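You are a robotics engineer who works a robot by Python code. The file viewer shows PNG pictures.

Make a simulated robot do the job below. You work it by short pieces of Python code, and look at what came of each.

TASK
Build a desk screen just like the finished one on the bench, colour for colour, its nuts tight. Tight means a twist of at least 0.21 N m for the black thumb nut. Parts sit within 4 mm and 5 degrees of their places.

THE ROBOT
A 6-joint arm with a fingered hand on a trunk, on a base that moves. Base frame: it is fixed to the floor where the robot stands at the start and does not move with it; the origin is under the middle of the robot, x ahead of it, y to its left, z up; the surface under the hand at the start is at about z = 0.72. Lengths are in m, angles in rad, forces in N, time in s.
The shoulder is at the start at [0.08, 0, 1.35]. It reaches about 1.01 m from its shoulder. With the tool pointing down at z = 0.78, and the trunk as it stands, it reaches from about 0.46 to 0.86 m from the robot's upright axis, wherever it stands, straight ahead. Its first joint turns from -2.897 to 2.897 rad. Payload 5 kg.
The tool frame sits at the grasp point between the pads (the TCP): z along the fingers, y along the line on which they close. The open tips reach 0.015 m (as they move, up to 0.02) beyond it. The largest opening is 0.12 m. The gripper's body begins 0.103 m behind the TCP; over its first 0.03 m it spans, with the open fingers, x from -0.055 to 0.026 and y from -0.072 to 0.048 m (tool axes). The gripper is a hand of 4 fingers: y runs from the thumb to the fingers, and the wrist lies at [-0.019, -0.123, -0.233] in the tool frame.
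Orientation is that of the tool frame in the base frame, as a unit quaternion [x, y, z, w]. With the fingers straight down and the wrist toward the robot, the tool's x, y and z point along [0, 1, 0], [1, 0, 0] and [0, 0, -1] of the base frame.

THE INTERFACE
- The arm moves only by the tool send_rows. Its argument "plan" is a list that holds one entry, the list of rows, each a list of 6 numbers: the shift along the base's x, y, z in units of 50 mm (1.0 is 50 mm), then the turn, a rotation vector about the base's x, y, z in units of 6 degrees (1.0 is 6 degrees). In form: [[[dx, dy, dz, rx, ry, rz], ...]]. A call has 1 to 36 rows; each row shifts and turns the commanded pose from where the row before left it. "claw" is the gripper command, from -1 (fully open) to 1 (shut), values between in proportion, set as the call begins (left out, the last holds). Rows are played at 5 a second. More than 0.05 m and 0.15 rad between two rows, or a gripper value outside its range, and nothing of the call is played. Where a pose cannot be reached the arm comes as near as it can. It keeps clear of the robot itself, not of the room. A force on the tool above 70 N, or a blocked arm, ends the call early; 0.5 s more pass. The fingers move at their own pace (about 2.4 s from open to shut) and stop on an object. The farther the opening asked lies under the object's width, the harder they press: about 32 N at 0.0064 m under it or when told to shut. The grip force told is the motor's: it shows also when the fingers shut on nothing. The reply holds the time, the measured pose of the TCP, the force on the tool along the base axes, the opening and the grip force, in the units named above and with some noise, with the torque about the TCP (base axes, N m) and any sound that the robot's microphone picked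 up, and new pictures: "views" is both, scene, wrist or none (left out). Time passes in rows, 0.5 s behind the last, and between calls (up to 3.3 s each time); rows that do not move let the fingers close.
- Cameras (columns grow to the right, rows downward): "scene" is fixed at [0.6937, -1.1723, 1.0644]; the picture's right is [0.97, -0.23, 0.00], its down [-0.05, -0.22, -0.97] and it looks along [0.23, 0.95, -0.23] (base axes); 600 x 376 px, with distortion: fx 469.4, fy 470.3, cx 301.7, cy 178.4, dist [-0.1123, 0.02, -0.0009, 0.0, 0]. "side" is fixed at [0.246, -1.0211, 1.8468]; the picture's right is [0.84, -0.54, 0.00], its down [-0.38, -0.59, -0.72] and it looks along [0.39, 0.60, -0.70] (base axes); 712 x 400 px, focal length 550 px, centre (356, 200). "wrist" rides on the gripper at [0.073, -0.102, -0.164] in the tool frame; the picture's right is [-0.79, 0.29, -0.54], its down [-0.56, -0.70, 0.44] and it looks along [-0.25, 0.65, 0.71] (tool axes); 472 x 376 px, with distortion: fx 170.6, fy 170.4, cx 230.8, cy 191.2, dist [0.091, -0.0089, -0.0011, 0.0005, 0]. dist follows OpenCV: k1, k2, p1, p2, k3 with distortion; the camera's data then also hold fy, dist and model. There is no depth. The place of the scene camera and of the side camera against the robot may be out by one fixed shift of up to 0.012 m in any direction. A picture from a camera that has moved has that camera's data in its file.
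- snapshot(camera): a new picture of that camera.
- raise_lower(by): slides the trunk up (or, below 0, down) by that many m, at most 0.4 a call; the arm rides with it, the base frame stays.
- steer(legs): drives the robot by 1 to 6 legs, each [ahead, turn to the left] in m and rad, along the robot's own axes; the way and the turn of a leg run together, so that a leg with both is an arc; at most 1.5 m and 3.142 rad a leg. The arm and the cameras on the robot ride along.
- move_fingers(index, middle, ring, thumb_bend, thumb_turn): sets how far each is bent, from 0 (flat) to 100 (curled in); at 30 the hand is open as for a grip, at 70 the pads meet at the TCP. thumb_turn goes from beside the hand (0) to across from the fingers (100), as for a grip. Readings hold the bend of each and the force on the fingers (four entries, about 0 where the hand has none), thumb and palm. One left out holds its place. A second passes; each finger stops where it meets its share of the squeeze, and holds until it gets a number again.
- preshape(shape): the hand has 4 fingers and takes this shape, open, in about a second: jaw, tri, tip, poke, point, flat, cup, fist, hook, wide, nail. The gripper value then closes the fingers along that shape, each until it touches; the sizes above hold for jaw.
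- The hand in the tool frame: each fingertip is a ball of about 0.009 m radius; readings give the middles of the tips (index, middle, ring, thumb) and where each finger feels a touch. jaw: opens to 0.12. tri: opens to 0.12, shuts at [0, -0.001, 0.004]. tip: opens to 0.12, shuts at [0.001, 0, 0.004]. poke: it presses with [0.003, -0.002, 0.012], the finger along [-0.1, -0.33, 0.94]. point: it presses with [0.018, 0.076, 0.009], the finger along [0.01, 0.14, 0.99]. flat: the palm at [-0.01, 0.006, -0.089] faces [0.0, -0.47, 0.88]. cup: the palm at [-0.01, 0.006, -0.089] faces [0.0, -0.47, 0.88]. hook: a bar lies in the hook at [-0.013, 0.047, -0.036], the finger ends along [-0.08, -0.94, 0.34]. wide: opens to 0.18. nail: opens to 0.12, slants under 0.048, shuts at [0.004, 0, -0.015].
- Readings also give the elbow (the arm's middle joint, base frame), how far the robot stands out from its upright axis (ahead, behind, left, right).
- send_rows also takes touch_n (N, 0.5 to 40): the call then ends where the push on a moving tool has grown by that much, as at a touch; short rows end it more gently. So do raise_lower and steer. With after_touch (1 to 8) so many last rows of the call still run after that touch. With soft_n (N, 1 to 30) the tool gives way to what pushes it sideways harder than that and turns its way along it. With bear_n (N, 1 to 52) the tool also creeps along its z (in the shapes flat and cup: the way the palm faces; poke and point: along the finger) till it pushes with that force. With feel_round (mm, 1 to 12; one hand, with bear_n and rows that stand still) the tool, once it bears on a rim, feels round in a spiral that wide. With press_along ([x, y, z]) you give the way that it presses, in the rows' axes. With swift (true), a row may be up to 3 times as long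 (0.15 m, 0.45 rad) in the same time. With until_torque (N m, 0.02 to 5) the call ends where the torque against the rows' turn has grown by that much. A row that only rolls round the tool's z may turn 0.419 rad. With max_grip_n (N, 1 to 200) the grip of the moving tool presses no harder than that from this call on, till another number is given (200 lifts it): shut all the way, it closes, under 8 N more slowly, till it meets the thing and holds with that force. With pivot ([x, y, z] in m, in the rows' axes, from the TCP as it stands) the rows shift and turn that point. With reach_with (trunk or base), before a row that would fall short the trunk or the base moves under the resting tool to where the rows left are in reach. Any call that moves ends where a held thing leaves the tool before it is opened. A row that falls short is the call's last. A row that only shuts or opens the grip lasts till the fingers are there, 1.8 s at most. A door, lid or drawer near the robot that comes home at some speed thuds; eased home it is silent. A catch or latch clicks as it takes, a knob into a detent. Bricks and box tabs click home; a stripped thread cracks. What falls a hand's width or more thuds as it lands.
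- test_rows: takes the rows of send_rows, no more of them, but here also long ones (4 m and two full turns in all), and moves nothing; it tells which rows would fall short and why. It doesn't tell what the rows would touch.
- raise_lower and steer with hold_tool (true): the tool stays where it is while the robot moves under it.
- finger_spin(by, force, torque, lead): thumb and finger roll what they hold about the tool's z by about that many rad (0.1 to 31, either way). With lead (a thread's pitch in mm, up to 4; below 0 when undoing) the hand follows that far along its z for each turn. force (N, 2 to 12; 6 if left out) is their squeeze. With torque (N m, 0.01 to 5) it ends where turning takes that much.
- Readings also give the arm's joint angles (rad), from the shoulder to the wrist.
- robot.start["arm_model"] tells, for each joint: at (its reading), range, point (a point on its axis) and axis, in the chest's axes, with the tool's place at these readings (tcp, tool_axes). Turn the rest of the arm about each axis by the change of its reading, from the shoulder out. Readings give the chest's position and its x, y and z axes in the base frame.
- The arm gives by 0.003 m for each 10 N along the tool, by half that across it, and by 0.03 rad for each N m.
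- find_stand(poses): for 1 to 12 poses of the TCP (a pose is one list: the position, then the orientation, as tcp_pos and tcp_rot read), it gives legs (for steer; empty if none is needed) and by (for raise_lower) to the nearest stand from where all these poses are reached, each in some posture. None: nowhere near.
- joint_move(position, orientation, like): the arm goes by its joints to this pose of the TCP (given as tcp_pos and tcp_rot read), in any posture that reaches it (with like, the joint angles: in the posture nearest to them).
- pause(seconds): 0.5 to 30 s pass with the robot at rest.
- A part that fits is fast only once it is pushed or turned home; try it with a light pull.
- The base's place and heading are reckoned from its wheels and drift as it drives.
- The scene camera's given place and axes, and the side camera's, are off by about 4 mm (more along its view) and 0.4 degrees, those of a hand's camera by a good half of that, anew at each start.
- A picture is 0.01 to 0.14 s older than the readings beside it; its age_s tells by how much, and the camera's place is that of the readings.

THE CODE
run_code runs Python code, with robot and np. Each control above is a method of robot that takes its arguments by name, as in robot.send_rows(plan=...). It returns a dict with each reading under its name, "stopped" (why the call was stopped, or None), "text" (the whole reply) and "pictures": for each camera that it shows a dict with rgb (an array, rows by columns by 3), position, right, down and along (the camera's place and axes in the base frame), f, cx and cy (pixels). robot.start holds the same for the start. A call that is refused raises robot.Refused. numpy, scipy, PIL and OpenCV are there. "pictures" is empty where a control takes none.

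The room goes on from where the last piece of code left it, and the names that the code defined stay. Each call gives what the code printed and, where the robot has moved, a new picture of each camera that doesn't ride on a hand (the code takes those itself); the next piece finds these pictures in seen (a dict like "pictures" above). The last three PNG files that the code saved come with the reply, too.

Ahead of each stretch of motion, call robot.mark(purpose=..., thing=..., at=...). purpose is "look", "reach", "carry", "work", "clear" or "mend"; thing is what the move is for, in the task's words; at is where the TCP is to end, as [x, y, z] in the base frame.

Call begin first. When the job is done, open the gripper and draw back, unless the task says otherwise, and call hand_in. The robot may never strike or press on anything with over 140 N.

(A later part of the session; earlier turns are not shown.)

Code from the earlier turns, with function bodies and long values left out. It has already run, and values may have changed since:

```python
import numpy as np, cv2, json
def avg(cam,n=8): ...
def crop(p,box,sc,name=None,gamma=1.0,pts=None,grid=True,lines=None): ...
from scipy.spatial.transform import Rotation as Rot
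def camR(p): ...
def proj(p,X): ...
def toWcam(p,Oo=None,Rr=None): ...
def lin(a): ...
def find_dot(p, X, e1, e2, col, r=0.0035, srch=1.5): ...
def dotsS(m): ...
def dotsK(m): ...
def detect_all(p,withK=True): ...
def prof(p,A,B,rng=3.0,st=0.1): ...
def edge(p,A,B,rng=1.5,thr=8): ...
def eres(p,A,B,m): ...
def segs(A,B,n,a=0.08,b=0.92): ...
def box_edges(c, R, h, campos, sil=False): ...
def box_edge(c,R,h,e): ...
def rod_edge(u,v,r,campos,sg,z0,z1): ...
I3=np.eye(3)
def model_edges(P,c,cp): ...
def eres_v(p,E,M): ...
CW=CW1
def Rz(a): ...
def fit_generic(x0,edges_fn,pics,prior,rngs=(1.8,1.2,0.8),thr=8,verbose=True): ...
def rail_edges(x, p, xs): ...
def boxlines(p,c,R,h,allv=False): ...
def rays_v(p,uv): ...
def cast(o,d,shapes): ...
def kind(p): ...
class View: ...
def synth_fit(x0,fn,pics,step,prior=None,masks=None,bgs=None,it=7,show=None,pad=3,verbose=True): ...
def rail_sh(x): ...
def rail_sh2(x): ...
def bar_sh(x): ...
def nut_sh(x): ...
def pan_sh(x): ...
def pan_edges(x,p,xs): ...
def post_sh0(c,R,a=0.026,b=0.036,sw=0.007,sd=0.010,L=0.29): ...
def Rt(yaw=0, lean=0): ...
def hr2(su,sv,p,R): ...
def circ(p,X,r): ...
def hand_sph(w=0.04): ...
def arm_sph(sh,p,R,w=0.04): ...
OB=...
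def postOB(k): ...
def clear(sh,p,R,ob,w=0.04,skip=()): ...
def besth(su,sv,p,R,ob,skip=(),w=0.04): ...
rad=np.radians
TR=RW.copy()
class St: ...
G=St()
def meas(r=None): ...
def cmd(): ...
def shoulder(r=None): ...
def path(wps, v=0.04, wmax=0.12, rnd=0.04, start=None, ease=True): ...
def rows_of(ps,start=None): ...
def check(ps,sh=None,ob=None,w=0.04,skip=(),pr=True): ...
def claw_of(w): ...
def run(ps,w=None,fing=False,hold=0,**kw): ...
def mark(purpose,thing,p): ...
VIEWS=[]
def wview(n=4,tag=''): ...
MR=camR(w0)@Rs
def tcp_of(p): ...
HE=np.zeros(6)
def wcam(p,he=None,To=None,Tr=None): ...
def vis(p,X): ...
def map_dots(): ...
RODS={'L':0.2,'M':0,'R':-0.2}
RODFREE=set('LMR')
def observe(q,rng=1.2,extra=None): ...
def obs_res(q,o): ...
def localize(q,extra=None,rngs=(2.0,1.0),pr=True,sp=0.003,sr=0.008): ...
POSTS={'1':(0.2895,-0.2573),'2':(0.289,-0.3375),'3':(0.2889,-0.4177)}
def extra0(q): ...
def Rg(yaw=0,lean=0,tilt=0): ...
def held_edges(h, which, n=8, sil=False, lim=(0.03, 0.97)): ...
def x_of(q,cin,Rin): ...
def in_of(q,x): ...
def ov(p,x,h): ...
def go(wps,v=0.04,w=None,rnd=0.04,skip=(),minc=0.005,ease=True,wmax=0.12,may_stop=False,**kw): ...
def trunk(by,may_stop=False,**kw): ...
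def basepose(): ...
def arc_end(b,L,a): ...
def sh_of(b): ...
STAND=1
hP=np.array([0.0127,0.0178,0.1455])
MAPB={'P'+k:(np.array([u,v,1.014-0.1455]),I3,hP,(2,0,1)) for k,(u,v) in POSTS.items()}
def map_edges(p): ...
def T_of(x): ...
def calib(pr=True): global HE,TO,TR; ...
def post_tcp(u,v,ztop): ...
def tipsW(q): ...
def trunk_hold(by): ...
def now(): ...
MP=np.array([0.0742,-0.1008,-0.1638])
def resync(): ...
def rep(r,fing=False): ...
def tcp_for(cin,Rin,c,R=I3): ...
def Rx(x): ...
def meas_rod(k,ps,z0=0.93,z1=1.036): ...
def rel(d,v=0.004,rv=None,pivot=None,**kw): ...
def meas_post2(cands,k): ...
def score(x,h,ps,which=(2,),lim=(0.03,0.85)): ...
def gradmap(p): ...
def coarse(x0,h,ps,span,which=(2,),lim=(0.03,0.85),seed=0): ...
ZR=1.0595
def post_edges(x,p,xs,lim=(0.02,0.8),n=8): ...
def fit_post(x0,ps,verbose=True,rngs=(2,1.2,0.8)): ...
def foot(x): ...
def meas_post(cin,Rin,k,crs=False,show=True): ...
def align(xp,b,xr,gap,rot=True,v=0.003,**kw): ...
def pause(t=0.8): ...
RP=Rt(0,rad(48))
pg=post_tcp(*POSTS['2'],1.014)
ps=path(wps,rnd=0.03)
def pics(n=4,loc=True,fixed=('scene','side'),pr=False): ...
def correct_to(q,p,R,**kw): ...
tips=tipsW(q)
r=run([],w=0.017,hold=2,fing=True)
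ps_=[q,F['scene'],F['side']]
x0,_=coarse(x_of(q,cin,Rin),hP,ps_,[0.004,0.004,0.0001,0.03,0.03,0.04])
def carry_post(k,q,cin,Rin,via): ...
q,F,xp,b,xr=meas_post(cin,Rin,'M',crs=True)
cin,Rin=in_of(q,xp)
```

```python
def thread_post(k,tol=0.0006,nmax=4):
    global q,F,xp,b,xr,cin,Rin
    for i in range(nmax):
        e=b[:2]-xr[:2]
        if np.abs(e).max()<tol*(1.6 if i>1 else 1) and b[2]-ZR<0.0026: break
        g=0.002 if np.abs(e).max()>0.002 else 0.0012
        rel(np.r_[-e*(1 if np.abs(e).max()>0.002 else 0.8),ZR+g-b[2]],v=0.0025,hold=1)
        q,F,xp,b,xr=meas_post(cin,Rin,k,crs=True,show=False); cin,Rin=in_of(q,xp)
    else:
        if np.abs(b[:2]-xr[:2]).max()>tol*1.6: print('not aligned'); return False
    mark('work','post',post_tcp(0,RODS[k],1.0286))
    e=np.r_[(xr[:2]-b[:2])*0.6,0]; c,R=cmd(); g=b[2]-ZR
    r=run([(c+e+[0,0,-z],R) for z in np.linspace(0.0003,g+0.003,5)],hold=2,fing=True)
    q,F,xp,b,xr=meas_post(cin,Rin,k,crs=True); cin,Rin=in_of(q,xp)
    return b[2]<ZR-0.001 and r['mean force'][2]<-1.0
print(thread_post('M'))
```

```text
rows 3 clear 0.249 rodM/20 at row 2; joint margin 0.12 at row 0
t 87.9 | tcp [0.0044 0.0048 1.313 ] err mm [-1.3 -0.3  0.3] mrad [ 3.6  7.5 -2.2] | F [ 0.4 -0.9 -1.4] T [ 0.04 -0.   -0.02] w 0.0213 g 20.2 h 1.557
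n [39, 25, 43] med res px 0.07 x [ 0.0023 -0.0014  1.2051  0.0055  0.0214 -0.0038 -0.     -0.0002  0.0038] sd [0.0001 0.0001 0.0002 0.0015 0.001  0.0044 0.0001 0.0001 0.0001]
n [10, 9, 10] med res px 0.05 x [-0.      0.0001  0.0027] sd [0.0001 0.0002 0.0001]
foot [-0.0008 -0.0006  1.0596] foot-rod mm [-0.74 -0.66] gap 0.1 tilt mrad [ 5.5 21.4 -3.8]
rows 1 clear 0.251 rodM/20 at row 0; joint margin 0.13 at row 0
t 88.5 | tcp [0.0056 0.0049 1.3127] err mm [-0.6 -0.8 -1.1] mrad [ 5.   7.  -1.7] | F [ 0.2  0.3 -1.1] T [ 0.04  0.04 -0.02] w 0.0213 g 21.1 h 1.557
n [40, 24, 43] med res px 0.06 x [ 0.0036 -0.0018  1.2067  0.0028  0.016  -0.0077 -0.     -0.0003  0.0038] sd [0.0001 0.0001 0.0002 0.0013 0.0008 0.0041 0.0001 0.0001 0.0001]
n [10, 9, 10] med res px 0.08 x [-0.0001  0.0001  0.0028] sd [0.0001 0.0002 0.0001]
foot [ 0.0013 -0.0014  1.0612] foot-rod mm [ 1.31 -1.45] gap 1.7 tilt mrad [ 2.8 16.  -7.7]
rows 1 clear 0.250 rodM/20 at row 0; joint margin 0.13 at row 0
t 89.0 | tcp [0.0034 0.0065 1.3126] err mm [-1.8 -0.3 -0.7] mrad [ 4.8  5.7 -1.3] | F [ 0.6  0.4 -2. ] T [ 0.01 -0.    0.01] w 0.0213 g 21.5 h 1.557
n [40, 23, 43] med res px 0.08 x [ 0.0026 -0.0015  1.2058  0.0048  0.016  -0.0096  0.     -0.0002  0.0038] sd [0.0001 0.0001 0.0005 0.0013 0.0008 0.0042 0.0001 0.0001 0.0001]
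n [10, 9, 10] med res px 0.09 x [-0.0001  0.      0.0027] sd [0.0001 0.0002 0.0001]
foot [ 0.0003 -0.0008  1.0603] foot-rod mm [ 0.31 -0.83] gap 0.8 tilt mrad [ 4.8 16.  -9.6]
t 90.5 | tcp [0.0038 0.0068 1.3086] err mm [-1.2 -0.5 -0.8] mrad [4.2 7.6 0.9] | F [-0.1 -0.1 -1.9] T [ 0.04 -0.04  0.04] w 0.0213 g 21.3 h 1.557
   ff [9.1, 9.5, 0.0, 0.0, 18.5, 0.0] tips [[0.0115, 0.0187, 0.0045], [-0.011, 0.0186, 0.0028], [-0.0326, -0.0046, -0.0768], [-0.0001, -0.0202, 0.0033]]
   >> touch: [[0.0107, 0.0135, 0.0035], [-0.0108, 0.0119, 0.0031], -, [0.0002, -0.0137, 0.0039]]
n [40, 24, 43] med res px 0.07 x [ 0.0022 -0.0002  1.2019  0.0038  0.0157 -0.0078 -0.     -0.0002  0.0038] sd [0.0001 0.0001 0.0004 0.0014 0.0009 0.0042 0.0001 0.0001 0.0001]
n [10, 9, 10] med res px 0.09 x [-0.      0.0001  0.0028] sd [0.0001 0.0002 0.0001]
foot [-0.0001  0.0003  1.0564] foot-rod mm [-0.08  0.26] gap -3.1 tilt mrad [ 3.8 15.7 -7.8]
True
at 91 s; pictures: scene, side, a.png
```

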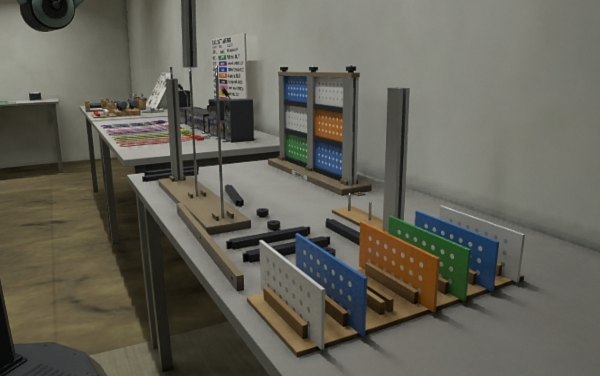

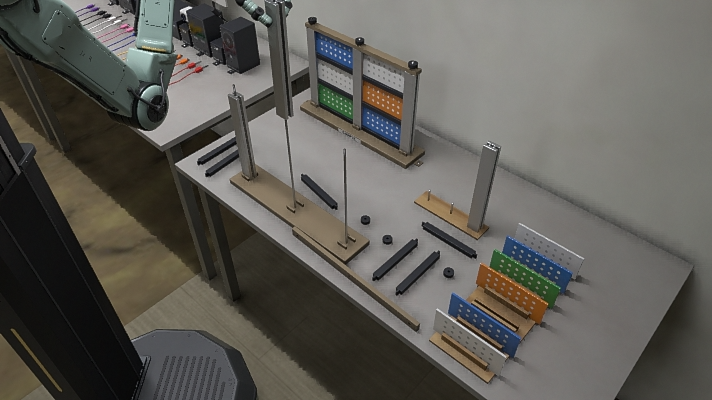

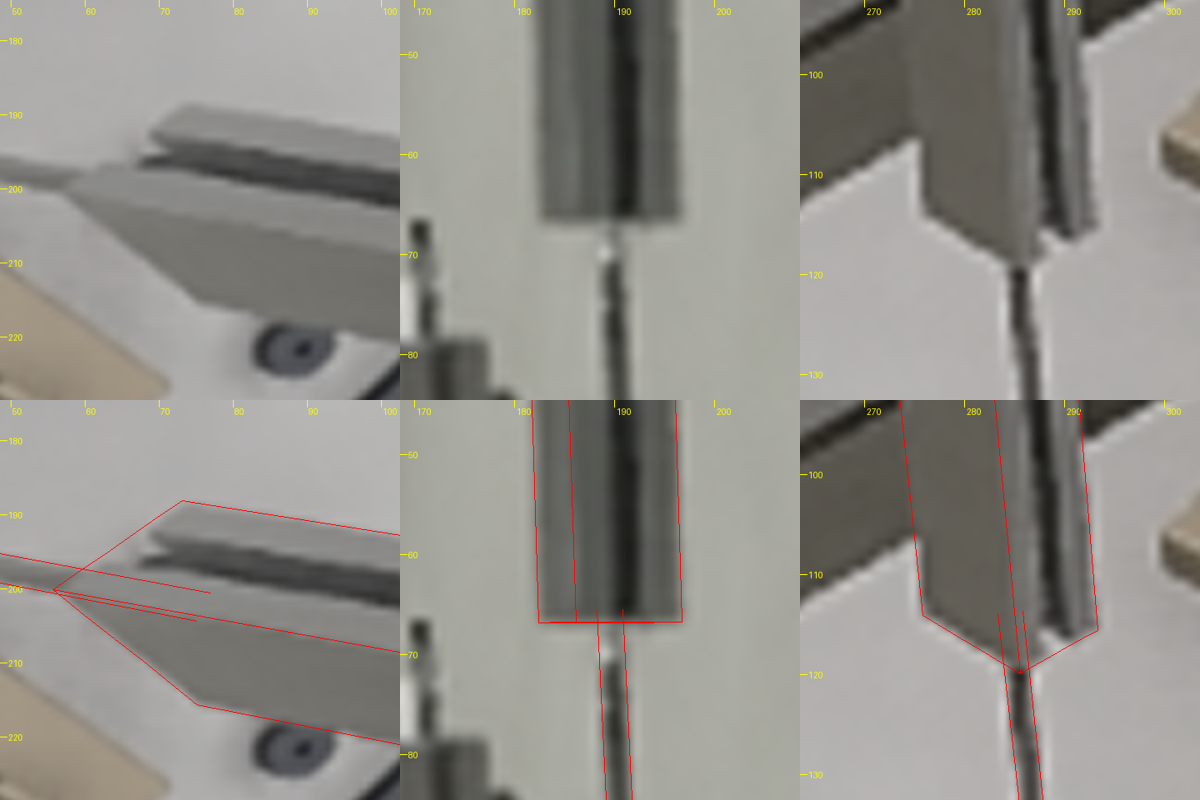

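```python
def slide_post(k,dh):
    global q,F,xp,cin,Rin
    c,R=cmd(); Q=Rot.from_rotvec(-xp[3:6]); pv=foot(xp)-q['tp']; d=pv-Q.as_matrix()@pv+np.r_[np.array([0,RODS[k]])-foot(xp)[:2],0]
    zt=foot(xp)[2]-dh-0.757; ps=[]
    for f,z in((0.1,0.003),(0.3,0.008),(0.6,0.017),(0.9,0.03),(1,0.03+(zt-0.03)*0.33),(1,0.03+(zt-0.03)*0.66),(1,zt-0.007),(1,zt)):
        ps.append((c+d*f+[0,0,-z],Rot.from_rotvec(-xp[3:6]*f).as_matrix()@R))
    r=run(ps); assert not r['stopped'] and r['wrist_force'][2]<1.5
    trunk(-dh)
    q,F=pics(); ps_=[q,F['scene'],F['side']]; x0=x_of(q,cin,Rin); x0[:2]=[0,RODS[k]]; x0[3:5]=0
    xp=fit_post(x0,ps_); cin,Rin=in_of(q,xp); print(foot(xp))
    Fw=TR.T@np.array(G.r['wrist_force'])
    c,R=cmd(); Q=Rz(-xp[5]); pv=xp[:3]-q['tp']; pv[2]=0; d=pv-Q@pv+np.r_[np.array([0,RODS[k]])-xp[:2]+Fw[:2]*0.0003,0]
    g=foot(xp)[2]-0.7376
    r=run([(c+d+[0,0,-z],Q@R) for z in np.r_[np.linspace(0.002,g-0.004,5),g-0.002,g,g+0.002,g+0.004]],touch_n=5)
    q,F=pics(); xp=fit_post(x_of(q,cin,Rin),[q,F['scene'],F['side']]); print('foot',foot(xp),'yaw',xp[5])
    c=proj(F['scene'],[0,RODS[k],0.745])[0].astype(int); crop(F['scene'],(c[0]-25,c[1]-20,c[0]+25,c[1]+15),14,'a.png',0.7)
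slide_post('M',0.235)
```

```text
t 92.5 | tcp [0.0005 0.0062 1.2458] err mm [-0.6 -1.8  0.7] mrad [-0.6  7.9 -1.5] | F [-0.7 -0.4 -1.8] T [-0.    0.03  0.04] w 0.0214 g 21.5 h 1.557
t 95.9 | tcp [0.0004 0.0057 1.0106] err mm [-0.7 -2.2  0.6] mrad [ 4.   6.4 -2.3] | F [-0.6  0.7 -1.2] T [ 0.02 -0.01  0.01] w 0.0214 g 21.9 h 1.323
n [39, 32, 37] med res px 0.1 x [ 0.0002 -0.0013  0.905  -0.0015  0.0009  0.003  -0.0001 -0.0002  0.0037] sd [0.0001 0.0001 0.0004 0.0015 0.001  0.0049 0.0001 0.0002 0.0001]
[ 0.0001 -0.0016  0.7595]
t 98.2 | tcp [0.0003 0.0081 0.9908] err mm [0. 0. 0.] mrad [0. 0. 0.] | F [-0.3 -0.3  0.6] T [-0.05 -0.03  0.02] w 0.0207 g 22.3 h 1.323
   >> stopped in row 9: the force on the tool changed by as much as was asked; the commanded pose now lies on the row's line, as far along as the tool got
n [34, 31, 38] med res px 0.08 x [-0.0002 -0.0001  0.8837 -0.0011  0.0028  0.0207 -0.0001 -0.0002  0.0038] sd [0.0001 0.0001 0.0003 0.0014 0.001  0.0046 0.0001 0.0001 0.0001]
foot [-0.0006 -0.0003  0.7382] yaw 0.020735264262820907
at 98 s; pictures: scene, side, a.png
```

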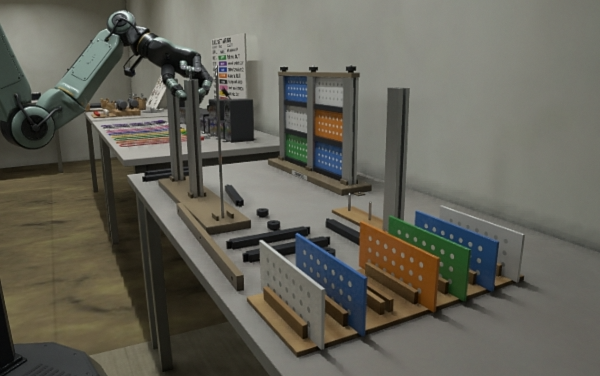

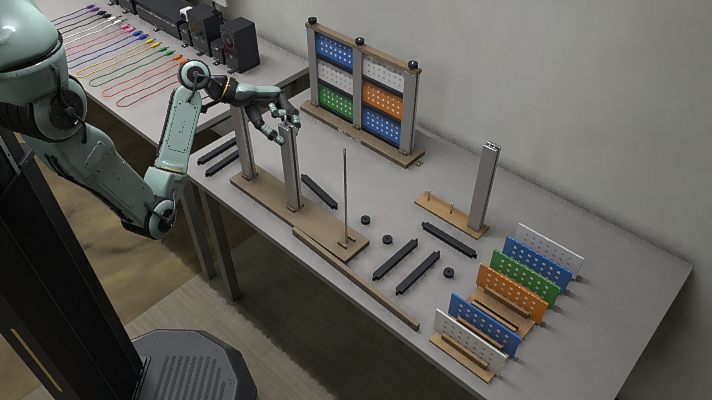

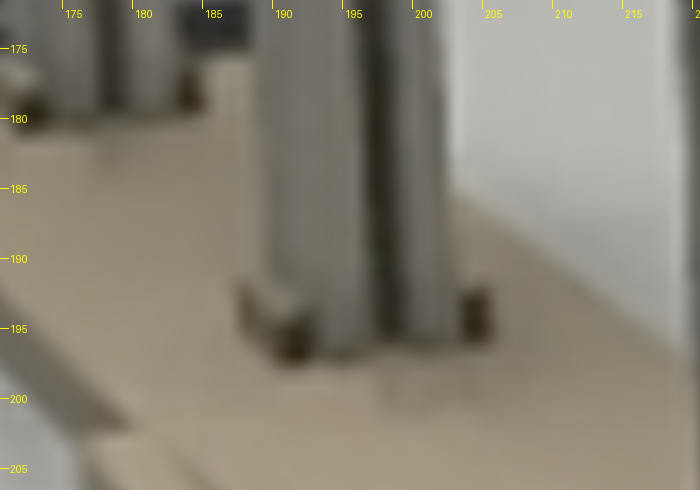

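```python
RODFREE.discard('M'); OB['pM']=postOB('M'); MAPB['pM']=(np.array([0,0,0.883]),I3,hP,(2,))
mark('clear','post',cmd()[0]+[0,0.01,0.09])
r=run([],w=0.05,hold=1)
pg=post_tcp(*POSTS['3'],1.014)+[0,0,0.001]
for b_ in(42,44,46,48):
    print(b_,clear(shoulder(),pg,Rt(0,rad(b_)),OB,0.04,skip=['P3']),clear(shoulder()*[1,1,0]+[0,0,1.557],(0,-0.193,1.345),Rt(0,rad(b_)),OB,0.04))
```

```text
t 99.9 | tcp [0.0002 0.0082 0.9906] err mm [-0.   0.1 -0.2] mrad [0.4 1.5 0.1] | F [ 0.  -0.2  0.4] T [0.01 0.03 0.02] w 0.0506 g 0.0 h 1.323
42 (np.float64(0.04390616686608433), np.float64(0.12976737186751117), 'rodR/33') (np.float64(0.23899129612319137), np.float64(0.09166597605089377), 'rodM/38')
44 (np.float64(0.03811872158495431), np.float64(0.1396702866808775), 'rodR/33') (np.float64(0.24040781353060148), np.float64(0.1203517205212723), 'rodM/38')
46 (np.float64(0.0329494012812637), np.float64(0.14771794665847754), 'rodR/33') (np.float64(0.24222960501048807), np.float64(0.1500024198117207), 'rodM/38')
48 (np.float64(0.028366189307433363), np.float64(0.1541822286435632), 'rodR/33') (np.float64(0.24444790776890418), np.float64(0.18052818892828792), 'rodM/38')
at 100 s; pictures: scene, side
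```

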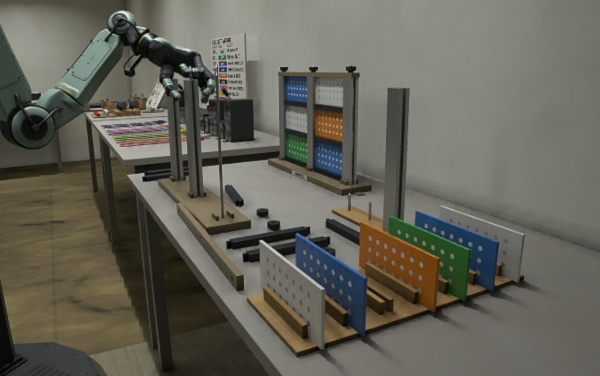

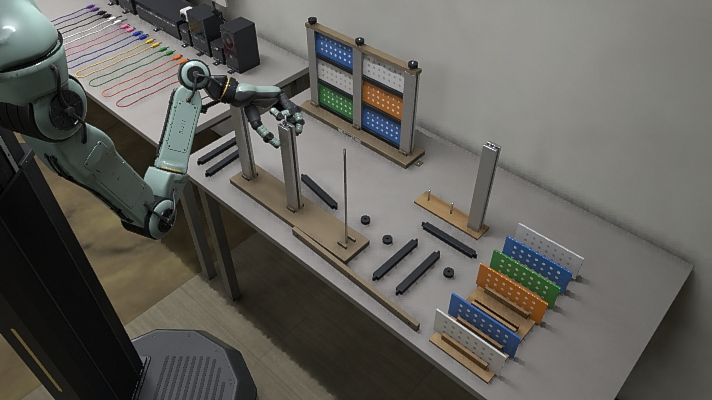

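```python
RP=Rt(0,rad(43)); resync(); c,R=cmd()
wps=[(c+[0,0.008,0.11],R),((0.06,-0.09,1.125),RP),(pg+[-0.06,0.08,0.13],RP),(pg+[0,0,0.07],RP),(pg+[0,0,0.01],RP)]
ps=path(wps,rnd=0.03); cc=check(ps[3:],w=0.05,skip=['P3']); assert cc[0]>0.015 and cc[1]>0.02
mark('reach','post',pg)
r=run(ps); assert not r['stopped']
q,F=pics(pr=True); print(q['tp']-pg,Rot.from_matrix(q['tR']@RP.T).as_rotvec())
tips=tipsW(q)
crop(q,(20,110,320,330),3,'a.png',lines=[circ(q,t,0.009) for t in tips[[0,1,3]]]+boxlines(q,*MAPB['P3'][:3]))
assert np.abs((q['tp']-pg)[:2]).max()<0.005
correct_to(q,pg,RP,v=0.005,skip=['P3'])
r=run([],w=0.0165,hold=4,fing=True)
```

```text
rows 17 clear 0.045 rodR/34 at row 16; joint margin 0.10 at row 0
t 104.6 | tcp [ 0.2904 -0.412   0.9905] err mm [ 0.8 -1.3 -1.5] mrad [ 6.3 -2.9 -6.6] | F [ 0.4 -0.8 -1.2] T [ 0.01 -0.03 -0.02] w 0.0512 g 0.0 h 1.323
loc: dots 15 edges 41 shift mm [-1.3  1.   0.6] rot mrad [-0.4  0.2  1.2] sd [0.5 0.6 0.8 2.  1.6 0.8] med 0.38
[-0.0003 -0.0002  0.0091] [ 0.0059 -0.0027 -0.0055]
rows 2 clear 0.041 rodR/33 at row 1; joint margin 0.14 at row 1
t 105.5 | tcp [ 0.2907 -0.4105  0.9825] err mm [ 0.8  0.  -0.4] mrad [ 2.9 -0.9 -2.5] | F [ 0.2 -1.   0.3] T [-0.02 -0.03 -0.01] w 0.0512 g 0.1 h 1.323
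t 107.6 | tcp [ 0.2907 -0.4105  0.9823] err mm [ 0.8  0.  -0.6] mrad [ 3.1 -1.  -2.8] | F [-0.1 -0.   0.3] T [ 0.02  0.   -0.01] w 0.0208 g 22.2 h 1.323
   ff [10.9, 10.3, 0.1, 0.1, 21.1, 0.0] tips [[0.011, 0.0196, 0.0047], [-0.0113, 0.0187, 0.0041], [-0.033, -0.0059, -0.077], [0.0003, -0.0196, 0.0026]]
   >> touch: [[0.0115, 0.0129, 0.0045], [-0.0111, 0.0118, 0.0039], -, [-0.0001, -0.0139, 0.0036]]
at 108 s; pictures: scene, side, a.png
```

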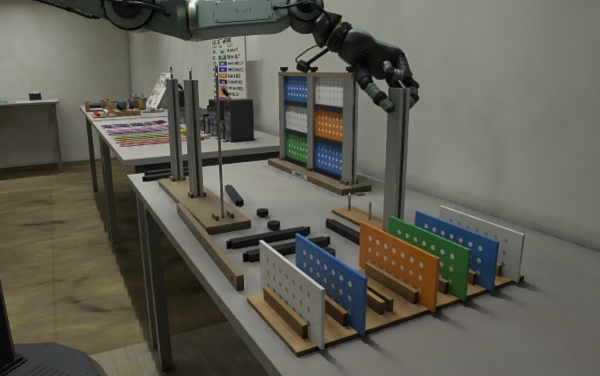

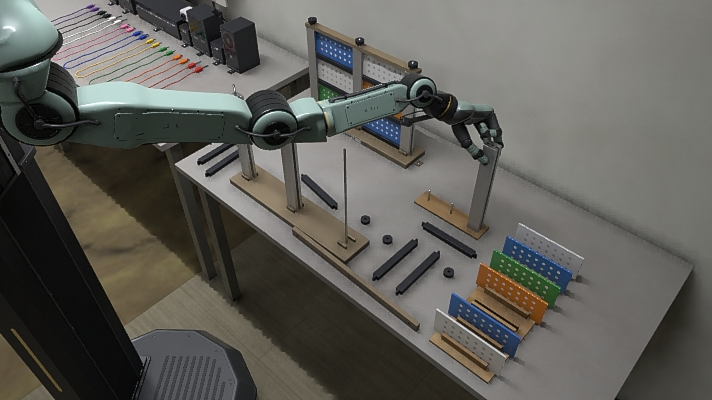

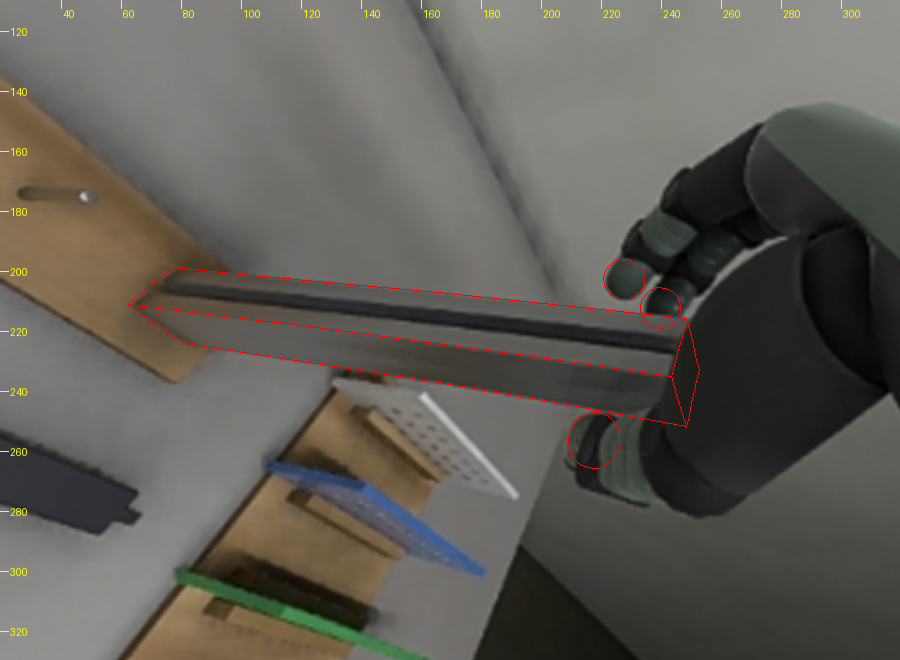

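```python
q,F=pics(); cin,Rin=in_of(q,np.array([*POSTS['3'],1.014-0.1455,0,0,0]))
del MAPB['P3'],OB['P3']
mark('carry','post',post_tcp(0,-0.2,1.0286))
trunk(G.r['trunk travel left (down, up)'][1]-0.002)
q,F=pics(); ps_=[q,F['scene'],F['side']]
x0,_=coarse(x_of(q,cin,Rin),hP,ps_,[0.004,0.004,0.0001,0.03,0.03,0.04]); xp=fit_post(x0,ps_); cin,Rin=in_of(q,xp)
carry_post('R',q,cin,Rin,(0.2,-0.34,1.31))
q,F,xp,b,xr=meas_post(cin,Rin,'R',crs=True); cin,Rin=in_of(q,xp)
assert np.abs(b[:2]-xr[:2]).max()<0.015 and b[2]>ZR
print(thread_post('R'))
```

```text
t 111.3 | tcp [ 0.29   -0.4108  1.2129] err mm [-0.1 -0.4 -4. ] mrad [ 4.5  0.6 -3.9] | F [-0.3  0.1 -1.8] T [-0.04 -0.01  0.  ] w 0.0207 g 24.3 h 1.556
n [37, 31, 42] med res px 0.1 x [ 0.288  -0.4173  1.1047  0.0018  0.0238  0.0119 -0.0001 -0.      0.0039] sd [0.0001 0.0001 0.0003 0.0012 0.001  0.0047 0.0001 0.0001 0.0001]
rows 14 clear 0.229 wall/25 at row 0; joint margin 0.16 at row 11
t 114.6 | tcp [-0.     -0.1929  1.3175] err mm [0.2 0.5 0.1] mrad [-1.1 -2.2 -1.1] | F [ 0.6  0.  -2.4] T [ 0.08  0.01 -0.01] w 0.0211 g 21.9 h 1.556
   ff [9.4, 9.5, 0.0, 0.1, 19.2, 0.1] tips [[0.0107, 0.0182, 0.0046], [-0.0101, 0.0198, 0.0044], [-0.0326, -0.0048, -0.0767], [-0.0001, -0.0211, 0.0035]]
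   >> touch: [[0.0109, 0.0126, 0.0045], [-0.0108, 0.0123, 0.0037], -, [-0.0003, -0.0135, 0.0032]]
n [40, 18, 43] med res px 0.09 x [ 0.0008 -0.1972  1.2087  0.0093 -0.006  -0.0138 -0.     -0.0003  0.0038] sd [0.0001 0.0001 0.0004 0.0012 0.0009 0.0048 0.0001 0.0001 0.0001]
n [10, 8, 10] med res px 0.18 x [-0.     -0.2     0.0028] sd [0.0001 0.0003 0.0001]
foot [ 0.0017 -0.1959  1.0632] foot-rod mm [1.72 4.11] gap 3.7 tilt mrad [  9.3  -6.  -13.8]
rows 2 clear 0.249 rodM/36 at row 0; joint margin 0.20 at row 0
t 115.5 | tcp [-0.0003 -0.1972  1.319 ] err mm [1.7 0.3 3.2] mrad [-3.6 -1.7 -0.3] | F [ 0.3  0.3 -2.2] T [-0.   -0.01 -0.03] w 0.0211 g 22.3 h 1.556
n [40, 18, 42] med res px 0.09 x [-0.0001 -0.2011  1.2076  0.0086 -0.0055 -0.0083 -0.0001 -0.0001  0.0038] sd [0.0001 0.0001 0.0002 0.0015 0.001  0.0051 0.0001 0.0001 0.0001]
n [10, 8, 10] med res px 0.16 x [-0.0001 -0.2001  0.0028] sd [0.0002 0.0003 0.0001]
foot [ 0.0007 -0.1999  1.0621] foot-rod mm [0.79 0.25] gap 2.6 tilt mrad [ 8.6 -5.5 -8.3]
rows 1 clear 0.250 rodM/36 at row 0; joint margin 0.20 at row 0
t 116.1 | tcp [-0.0019 -0.197   1.3149] err mm [0.8 0.7 0.6] mrad [ 0.  -2.6  1. ] | F [-0.3  0.2 -1.8] T [0.01 0.01 0.01] w 0.0211 g 22.5 h 1.556
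n [37, 21, 42] med res px 0.09 x [-0.0013 -0.2021  1.2073  0.005  -0.0047 -0.0127 -0.     -0.0002  0.0038] sd [0.0001 0.0001 0.0002 0.0015 0.001  0.0058 0.0001 0.0002 0.0001]
n [8, 8, 10] med res px 0.16 x [-0.     -0.2     0.0027] sd [0.0001 0.0003 0.0001]
foot [-0.0006 -0.2014  1.0618] foot-rod mm [-0.55 -1.39] gap 2.3 tilt mrad [  5.   -4.7 -12.7]
rows 1 clear 0.250 rodM/36 at row 0; joint margin 0.21 at row 0
t 116.6 | tcp [-0.001  -0.1954  1.3153] err mm [1.2 1.2 2. ] mrad [-1.8 -3.1 -0.7] | F [ 0.1  0.9 -2.4] T [ 0.04 -0.01 -0.01] w 0.0211 g 22.3 h 1.556
n [41, 17, 41] med res px 0.07 x [-0.0005 -0.2002  1.206   0.0125 -0.0048 -0.0139 -0.0001 -0.0001  0.0039] sd [0.0001 0.0001 0.0004 0.0012 0.0009 0.0045 0.0001 0.0001 0.0001]
n [9, 8, 10] med res px 0.16 x [-0.     -0.2001  0.0027] sd [0.0001 0.0003 0.0001]
foot [ 0.0002 -0.1984  1.0605] foot-rod mm [0.21 1.69] gap 1.0 tilt mrad [ 12.5  -4.8 -13.9]
rows 1 clear 0.250 rodM/36 at row 0; joint margin 0.21 at row 0
t 117.2 | tcp [-0.0016 -0.1969  1.3146] err mm [0.8 1.  1.2] mrad [-1.9 -4.  -1.1] | F [ 0.2  0.5 -1.2] T [-0.02 -0.01 -0.01] w 0.0211 g 22.8 h 1.556
n [40, 17, 42] med res px 0.11 x [-0.0011 -0.2016  1.2058  0.0096 -0.0047 -0.0096 -0.0001 -0.0001  0.0038] sd [0.0001 0.0001 0.0003 0.0014 0.0009 0.0051 0.0001 0.0001 0.0001]
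n [9, 9, 10] med res px 0.16 x [-0.     -0.2001  0.0028] sd [0.0002 0.0003 0.0001]
foot [-0.0004 -0.2002  1.0603] foot-rod mm [-0.39 -0.14] gap 0.8 tilt mrad [ 9.6 -4.7 -9.6]
t 118.7 | tcp [-0.0014 -0.1976  1.3132] err mm [0.8 0.2 3.6] mrad [-0.6 -4.1 -1. ] | F [-0.1  0.3  2.3] T [-0.01  0.01  0.02] w 0.0213 g 23.6 h 1.556
   ff [10.5, 9.3, 0.0, 0.0, 19.7, 0.0] tips [[0.0107, 0.0182, 0.0046], [-0.0119, 0.0178, 0.0038], [-0.0326, -0.0048, -0.0767], [-0.0001, -0.0211, 0.0035]]
   >> touch: [[0.0118, 0.0121, 0.0043], [-0.012, 0.0125, 0.0041], -, [-0.0004, -0.0147, 0.0031]]
n [40, 19, 42] med res px 0.1 x [ 0.0011 -0.2024  1.2047  0.0063 -0.0263 -0.0225 -0.0001 -0.0001  0.0038] sd [0.0001 0.0001 0.0004 0.0015 0.001  0.005  0.0001 0.0001 0.0001]
n [10, 7, 10] med res px 0.2 x [ 0.     -0.1999  0.0027] sd [0.0002 0.0003 0.0001]
foot [ 0.0049 -0.2015  1.0593] foot-rod mm [ 4.9  -1.54] gap -0.2 tilt mrad [  6.3 -26.3 -22.5]
False
at 119 s; pictures: scene, side, a.png
```

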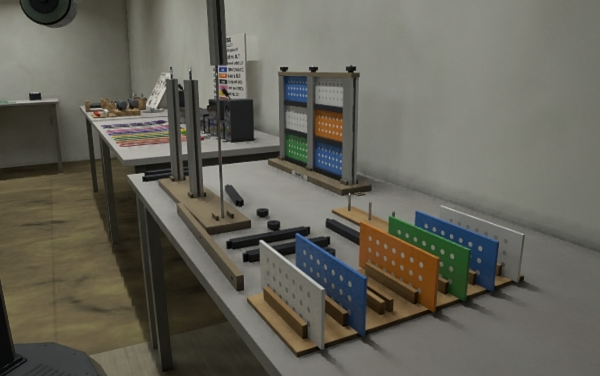

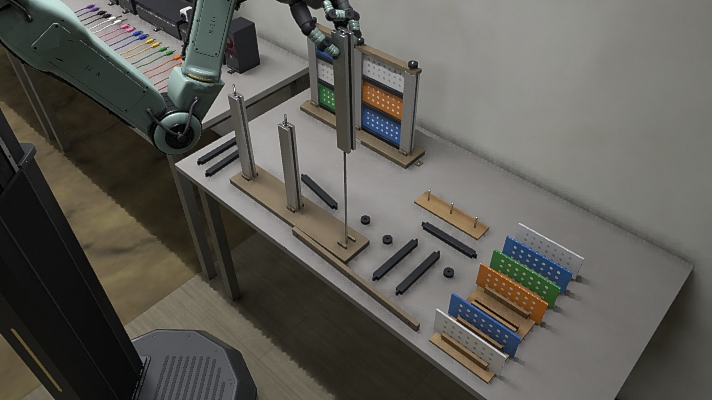

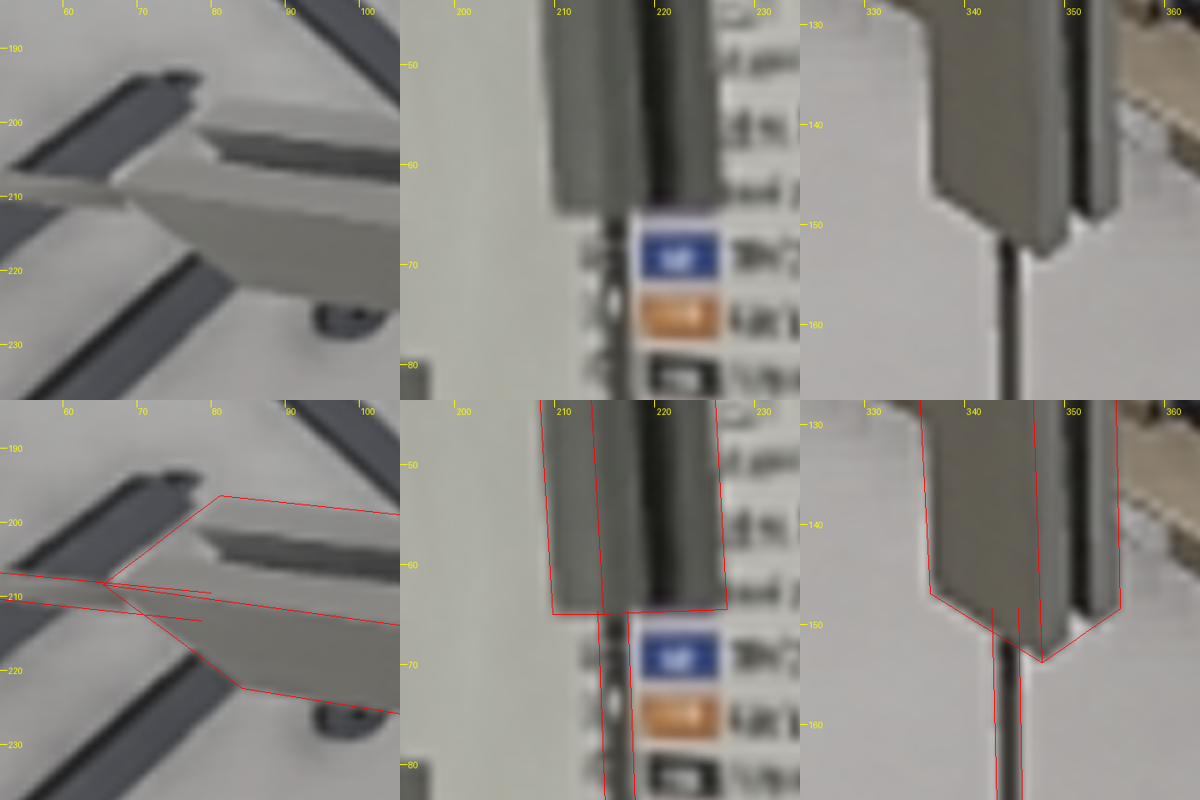

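```python
mark('mend','post',post_tcp(0,-0.2,ZR+0.293))
rel([-0.001,0.0005,0.0055],v=0.003,hold=4,fing=True)
q,F,xp,b,xr=meas_post(cin,Rin,'R',crs=True); cin,Rin=in_of(q,xp)
```

```text
rows 2 clear 0.250 rodM/36 at row 0; joint margin 0.20 at row 1
t 120.0 | tcp [-0.0019 -0.1968  1.3159] err mm [1.3 0.5 0.7] mrad [ 0.2 -3.  -1. ] | F [ 0.2 -0.  -1.8] T [ 0.01  0.05 -0.03] w 0.0215 g 23.7 h 1.556
   ff [10.0, 9.2, 0.0, 0.0, 19.3, 0.1] tips [[0.0107, 0.0182, 0.0046], [-0.0119, 0.0178, 0.0038], [-0.0326, -0.0048, -0.0767], [-0.0001, -0.0211, 0.0035]]
   >> touch: [[0.0109, 0.0122, 0.0056], [-0.012, 0.0121, 0.0041], -, [0.0001, -0.0136, 0.0029]]
n [37, 18, 43] med res px 0.1 x [ 0.0003 -0.2034  1.2059 -0.0069 -0.027  -0.0329 -0.0001 -0.0002  0.0038] sd [0.0001 0.0001 0.0003 0.0012 0.0009 0.0049 0.0001 0.0001 0.0001]
n [9, 8, 10] med res px 0.14 x [-0.0001 -0.2002  0.0027] sd [0.0002 0.0003 0.0001]
foot [ 0.0043 -0.2044  1.0604] foot-rod mm [ 4.4 -4.2] gap 0.9 tilt mrad [ -6.9 -27.  -32.9]
at 120 s; pictures: scene, side, a.png
```

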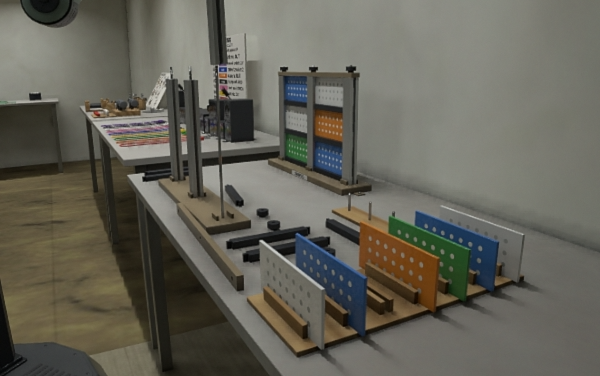

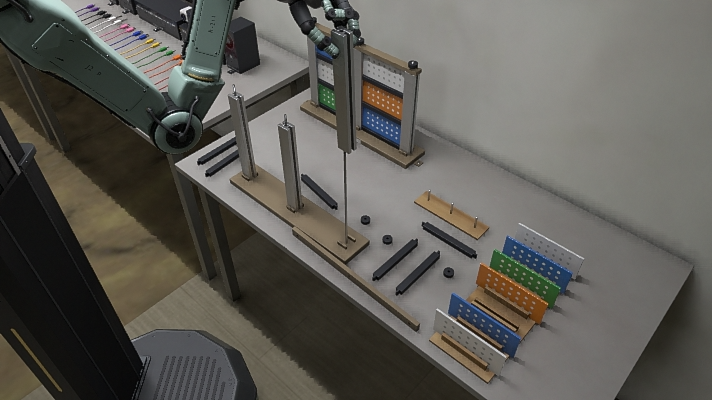

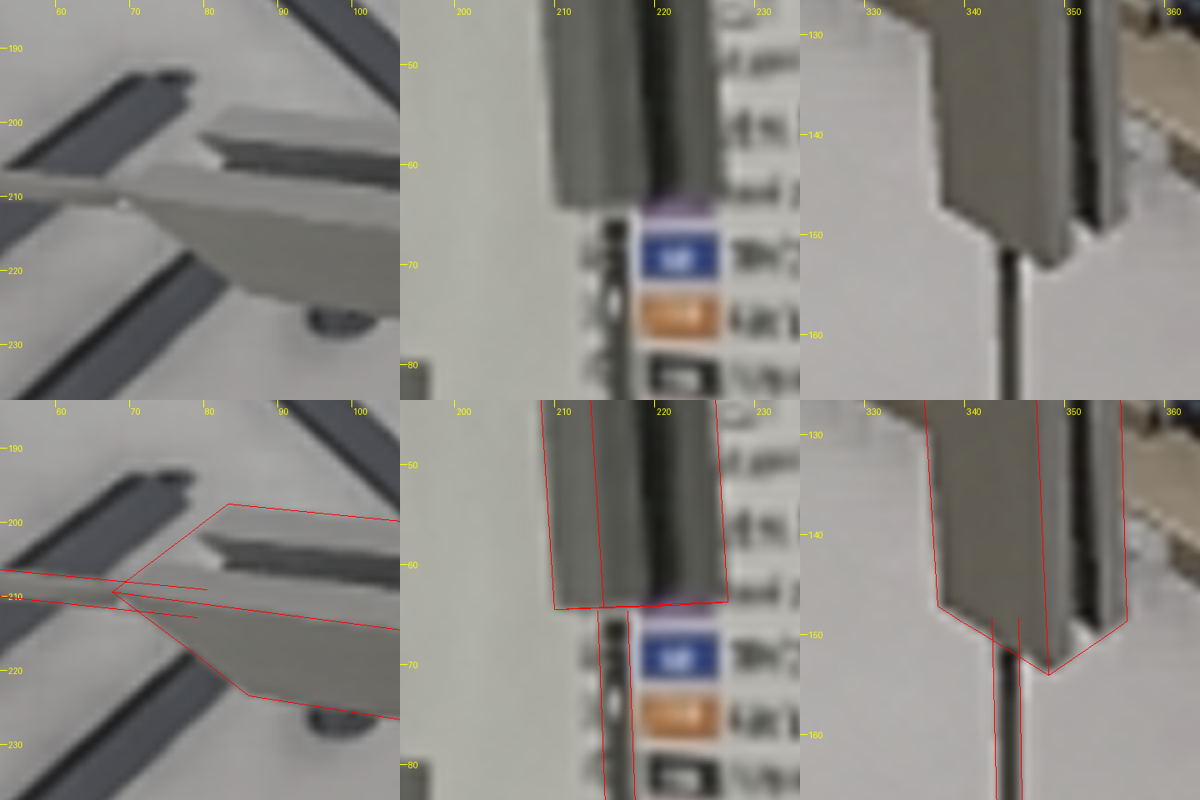

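```python
def thread_post(k,tol=0.0007,nmax=4):
    global q,F,xp,b,xr,cin,Rin
    for i in range(nmax+1):
        e=b[:2]-xr[:2]
        if np.abs(e).max()<tol*(1.4 if i>1 else 1) and b[2]-ZR<0.0028: break
        if i==nmax: print('not aligned'); return False
        rel(np.r_[-e*(1 if np.abs(e).max()>0.002 else 0.75),ZR+0.0016-b[2]],v=0.0015,hold=4)
        q,F,xp,b,xr=meas_post(cin,Rin,k,crs=True,show=False); cin,Rin=in_of(q,xp)
    mark('work','post',post_tcp(0,RODS[k],1.0286))
    e=np.r_[(xr[:2]-b[:2])*0.5,0]; c,R=cmd(); g=b[2]-ZR
    r=run([(c+e+[0,0,-z],R) for z in np.linspace(0.0006,g+0.0025,4)],hold=2,fing=True)
    q,F,xp,b,xr=meas_post(cin,Rin,k,crs=True); cin,Rin=in_of(q,xp)
    return b[2]<ZR-0.001 and r['mean force'][2]<-1.0
print(thread_post('R'))
```

```text
rows 5 clear 0.251 rodM/36 at row 0; joint margin 0.19 at row 4
t 121.9 | tcp [-0.0074 -0.192   1.3167] err mm [0.1 1.1 0.9] mrad [-1.6 -2.4 -0.3] | F [-0.2  0.  -1.8] T [ 0.03  0.02 -0.02] w 0.0215 g 22.7 h 1.556
n [40, 21, 41] med res px 0.08 x [-0.0062 -0.1987  1.2075 -0.0068 -0.0148 -0.0207 -0.     -0.0002  0.0038] sd [0.0001 0.0001 0.0002 0.0014 0.0009 0.0047 0.0001 0.0001 0.0001]
n [9, 7, 10] med res px 0.11 x [-0.     -0.2     0.0027] sd [0.0001 0.0002 0.0001]
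foot [-0.0041 -0.1997  1.062 ] foot-rod mm [-4.07  0.31] gap 2.5 tilt mrad [ -6.8 -14.8 -20.7]
rows 3 clear 0.250 rodM/36 at row 2; joint margin 0.19 at row 0
t 123.4 | tcp [-0.0044 -0.1936  1.3169] err mm [-0.9 -0.2  2.1] mrad [-3.4 -0.9 -1.4] | F [-0.1 -0.  -1.9] T [ 0.01 -0.04  0.  ] w 0.0215 g 22.9 h 1.556
n [35, 21, 42] med res px 0.09 x [-0.0023 -0.1997  1.2074 -0.0057 -0.0141 -0.0214 -0.0001 -0.0002  0.0038] sd [0.0001 0.0001 0.0002 0.0014 0.0009 0.005  0.0001 0.0001 0.0001]
n [9, 8, 10] med res px 0.15 x [-0.0001 -0.2002  0.0028] sd [0.0002 0.0003 0.0001]
foot [-0.0003 -0.2005  1.062 ] foot-rod mm [-0.2  -0.36] gap 2.5 tilt mrad [ -5.7 -14.1 -21.4]
t 124.7 | tcp [-0.002  -0.193   1.3112] err mm [1.4 0.3 1.3] mrad [-2.1 -1.  -0.3] | F [-0.   0.3 -1.8] T [-0.   -0.05  0.03] w 0.0215 g 23.5 h 1.556
   ff [9.8, 10.1, 0.0, 0.0, 20.0, 0.1] tips [[0.0107, 0.0182, 0.0046], [-0.0119, 0.0178, 0.0038], [-0.0326, -0.0048, -0.0767], [-0.0001, -0.0211, 0.0035]]
   >> touch: [[0.0119, 0.0121, 0.0048], [-0.0125, 0.0122, 0.0043], -, [-0.0006, -0.014, 0.0025]]
n [36, 21, 41] med res px 0.09 x [-0.001  -0.1996  1.2027 -0.0051 -0.013  -0.0169 -0.0001 -0.0001  0.0038] sd [0.0001 0.0001 0.0003 0.0015 0.001  0.005  0.0001 0.0001 0.0001]
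n [10, 8, 10] med res px 0.15 x [-0.     -0.2001  0.0028] sd [0.0002 0.0003 0.0001]
foot [ 0.0009 -0.2003  1.0573] foot-rod mm [ 0.9  -0.22] gap -2.2 tilt mrad [ -5.1 -13.  -16.9]
True
at 125 s; pictures: scene, side, a.png
```

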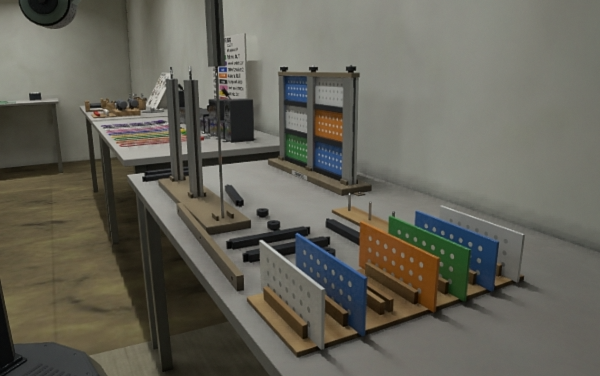

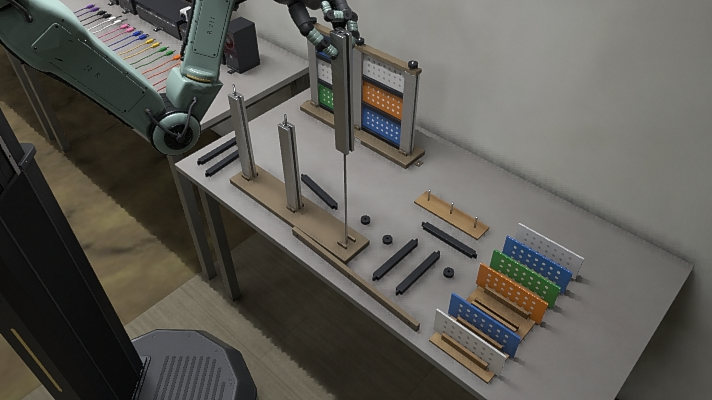

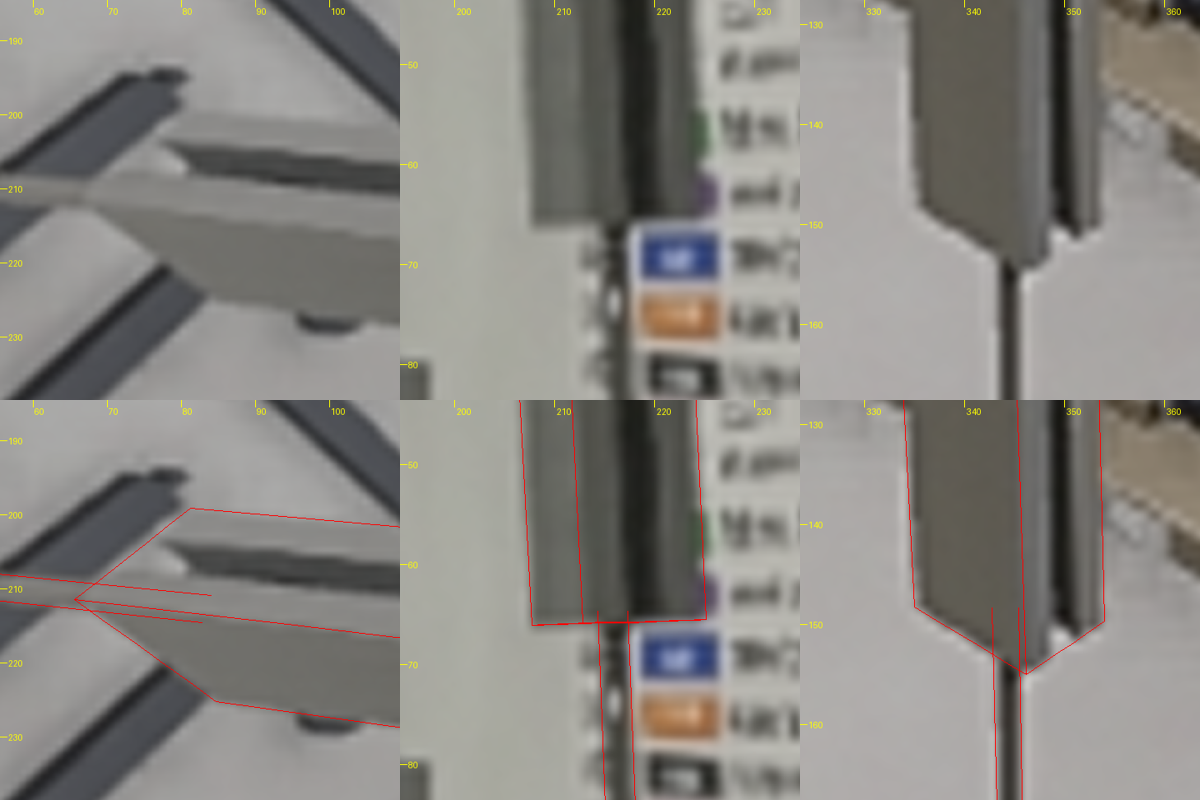

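```python
def slide_post(k,dh):
    global q,F,xp,cin,Rin
    c,R=cmd(); Q=Rot.from_rotvec(-xp[3:6]); pv=foot(xp)-q['tp']; d=pv-Q.as_matrix()@pv+np.r_[np.array([0,RODS[k]])-foot(xp)[:2],0]
    zt=foot(xp)[2]-dh-0.757; ps=[]
    for f,z in[(0.1,0.003),(0.3,0.008),(0.6,0.017),(0.9,0.03)]+[(1,z) for z in np.linspace(0.05,zt-0.01,7)]+[(1,zt)]:
        ps.append((c+d*f+[0,0,-z],Rot.from_rotvec(-xp[3:6]*f).as_matrix()@R))
    r=run(ps); assert not r['stopped'] and r['wrist_force'][2]<1.5
    trunk(-dh)
    q,F=pics(); ps_=[q,F['scene'],F['side']]; x0=x_of(q,cin,Rin); x0[:2]=[0,RODS[k]]; x0[3:5]=0
    xp=fit_post(x0,ps_); cin,Rin=in_of(q,xp); print(foot(xp))
    Fw=TR.T@np.array(G.r['wrist_force'])
    c,R=cmd(); Q=Rz(-xp[5]); pv=xp[:3]-q['tp']; pv[2]=0; d=pv-Q@pv+np.r_[np.array([0,RODS[k]])-xp[:2]+Fw[:2]*0.0003,0]
    g=foot(xp)[2]-0.7376
    r=run([(c+d+[0,0,-z],Q@R) for z in np.r_[np.linspace(0.002,g-0.004,5),g-0.002,g,g+0.002,g+0.004]],touch_n=4)
    q,F=pics(); xp=fit_post(x_of(q,cin,Rin),[q,F['scene'],F['side']]); print('foot',foot(xp),'yaw',xp[5])
    c=proj(F['scene'],[0,RODS[k],0.745])[0].astype(int); crop(F['scene'],(c[0]-25,c[1]-20,c[0]+25,c[1]+15),14,'a.png',0.7)
slide_post('R',0.10)
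```

```text
t 127.6 | tcp [ 0.0027 -0.1939  1.1102] err mm [3.7 0.4 0.5] mrad [-2.4 -4.9 -2.2] | F [-0.2  0.4 -3.1] T [0.03 0.04 0.01] w 0.0214 g 23.0 h 1.556
t 129.4 | tcp [-0.0002 -0.1928  1.0108] err mm [0.8 1.5 1.1] mrad [-1.6 -4.2 -1.2] | F [ 0.2 -1.  -1.3] T [ 0.04  0.04 -0.03] w 0.0214 g 22.4 h 1.458
n [30, 31, 39] med res px 0.08 x [-0.0001 -0.2     0.9006  0.0007 -0.0001  0.0243 -0.0002 -0.0006  0.0038] sd [0.0001 0.0002 0.0003 0.0014 0.001  0.0063 0.0001 0.0002 0.0001]
[-0.0001 -0.1999  0.7551]
t 131.8 | tcp [ 0.0009 -0.1935  0.9927] err mm [0. 0. 0.] mrad [0. 0. 0.] | F [ 0.2 -0.1 -0. ] T [ 0.01 -0.04 -0.01] w 0.021 g 22.0 h 1.458
   >> stopped in row 9: the force on the tool changed by as much as was asked; the commanded pose now lies on the row's line, as far along as the tool got
n [36, 29, 37] med res px 0.12 x [ 0.0002 -0.2004  0.883   0.0003  0.0012 -0.0141  0.0001 -0.0002  0.0038] sd [0.0001 0.0002 0.0004 0.0016 0.0011 0.0066 0.0001 0.0002 0.0001]
foot [-0.     -0.2004  0.7375] yaw -0.014139273463845262
at 132 s; pictures: scene, side, a.png
```

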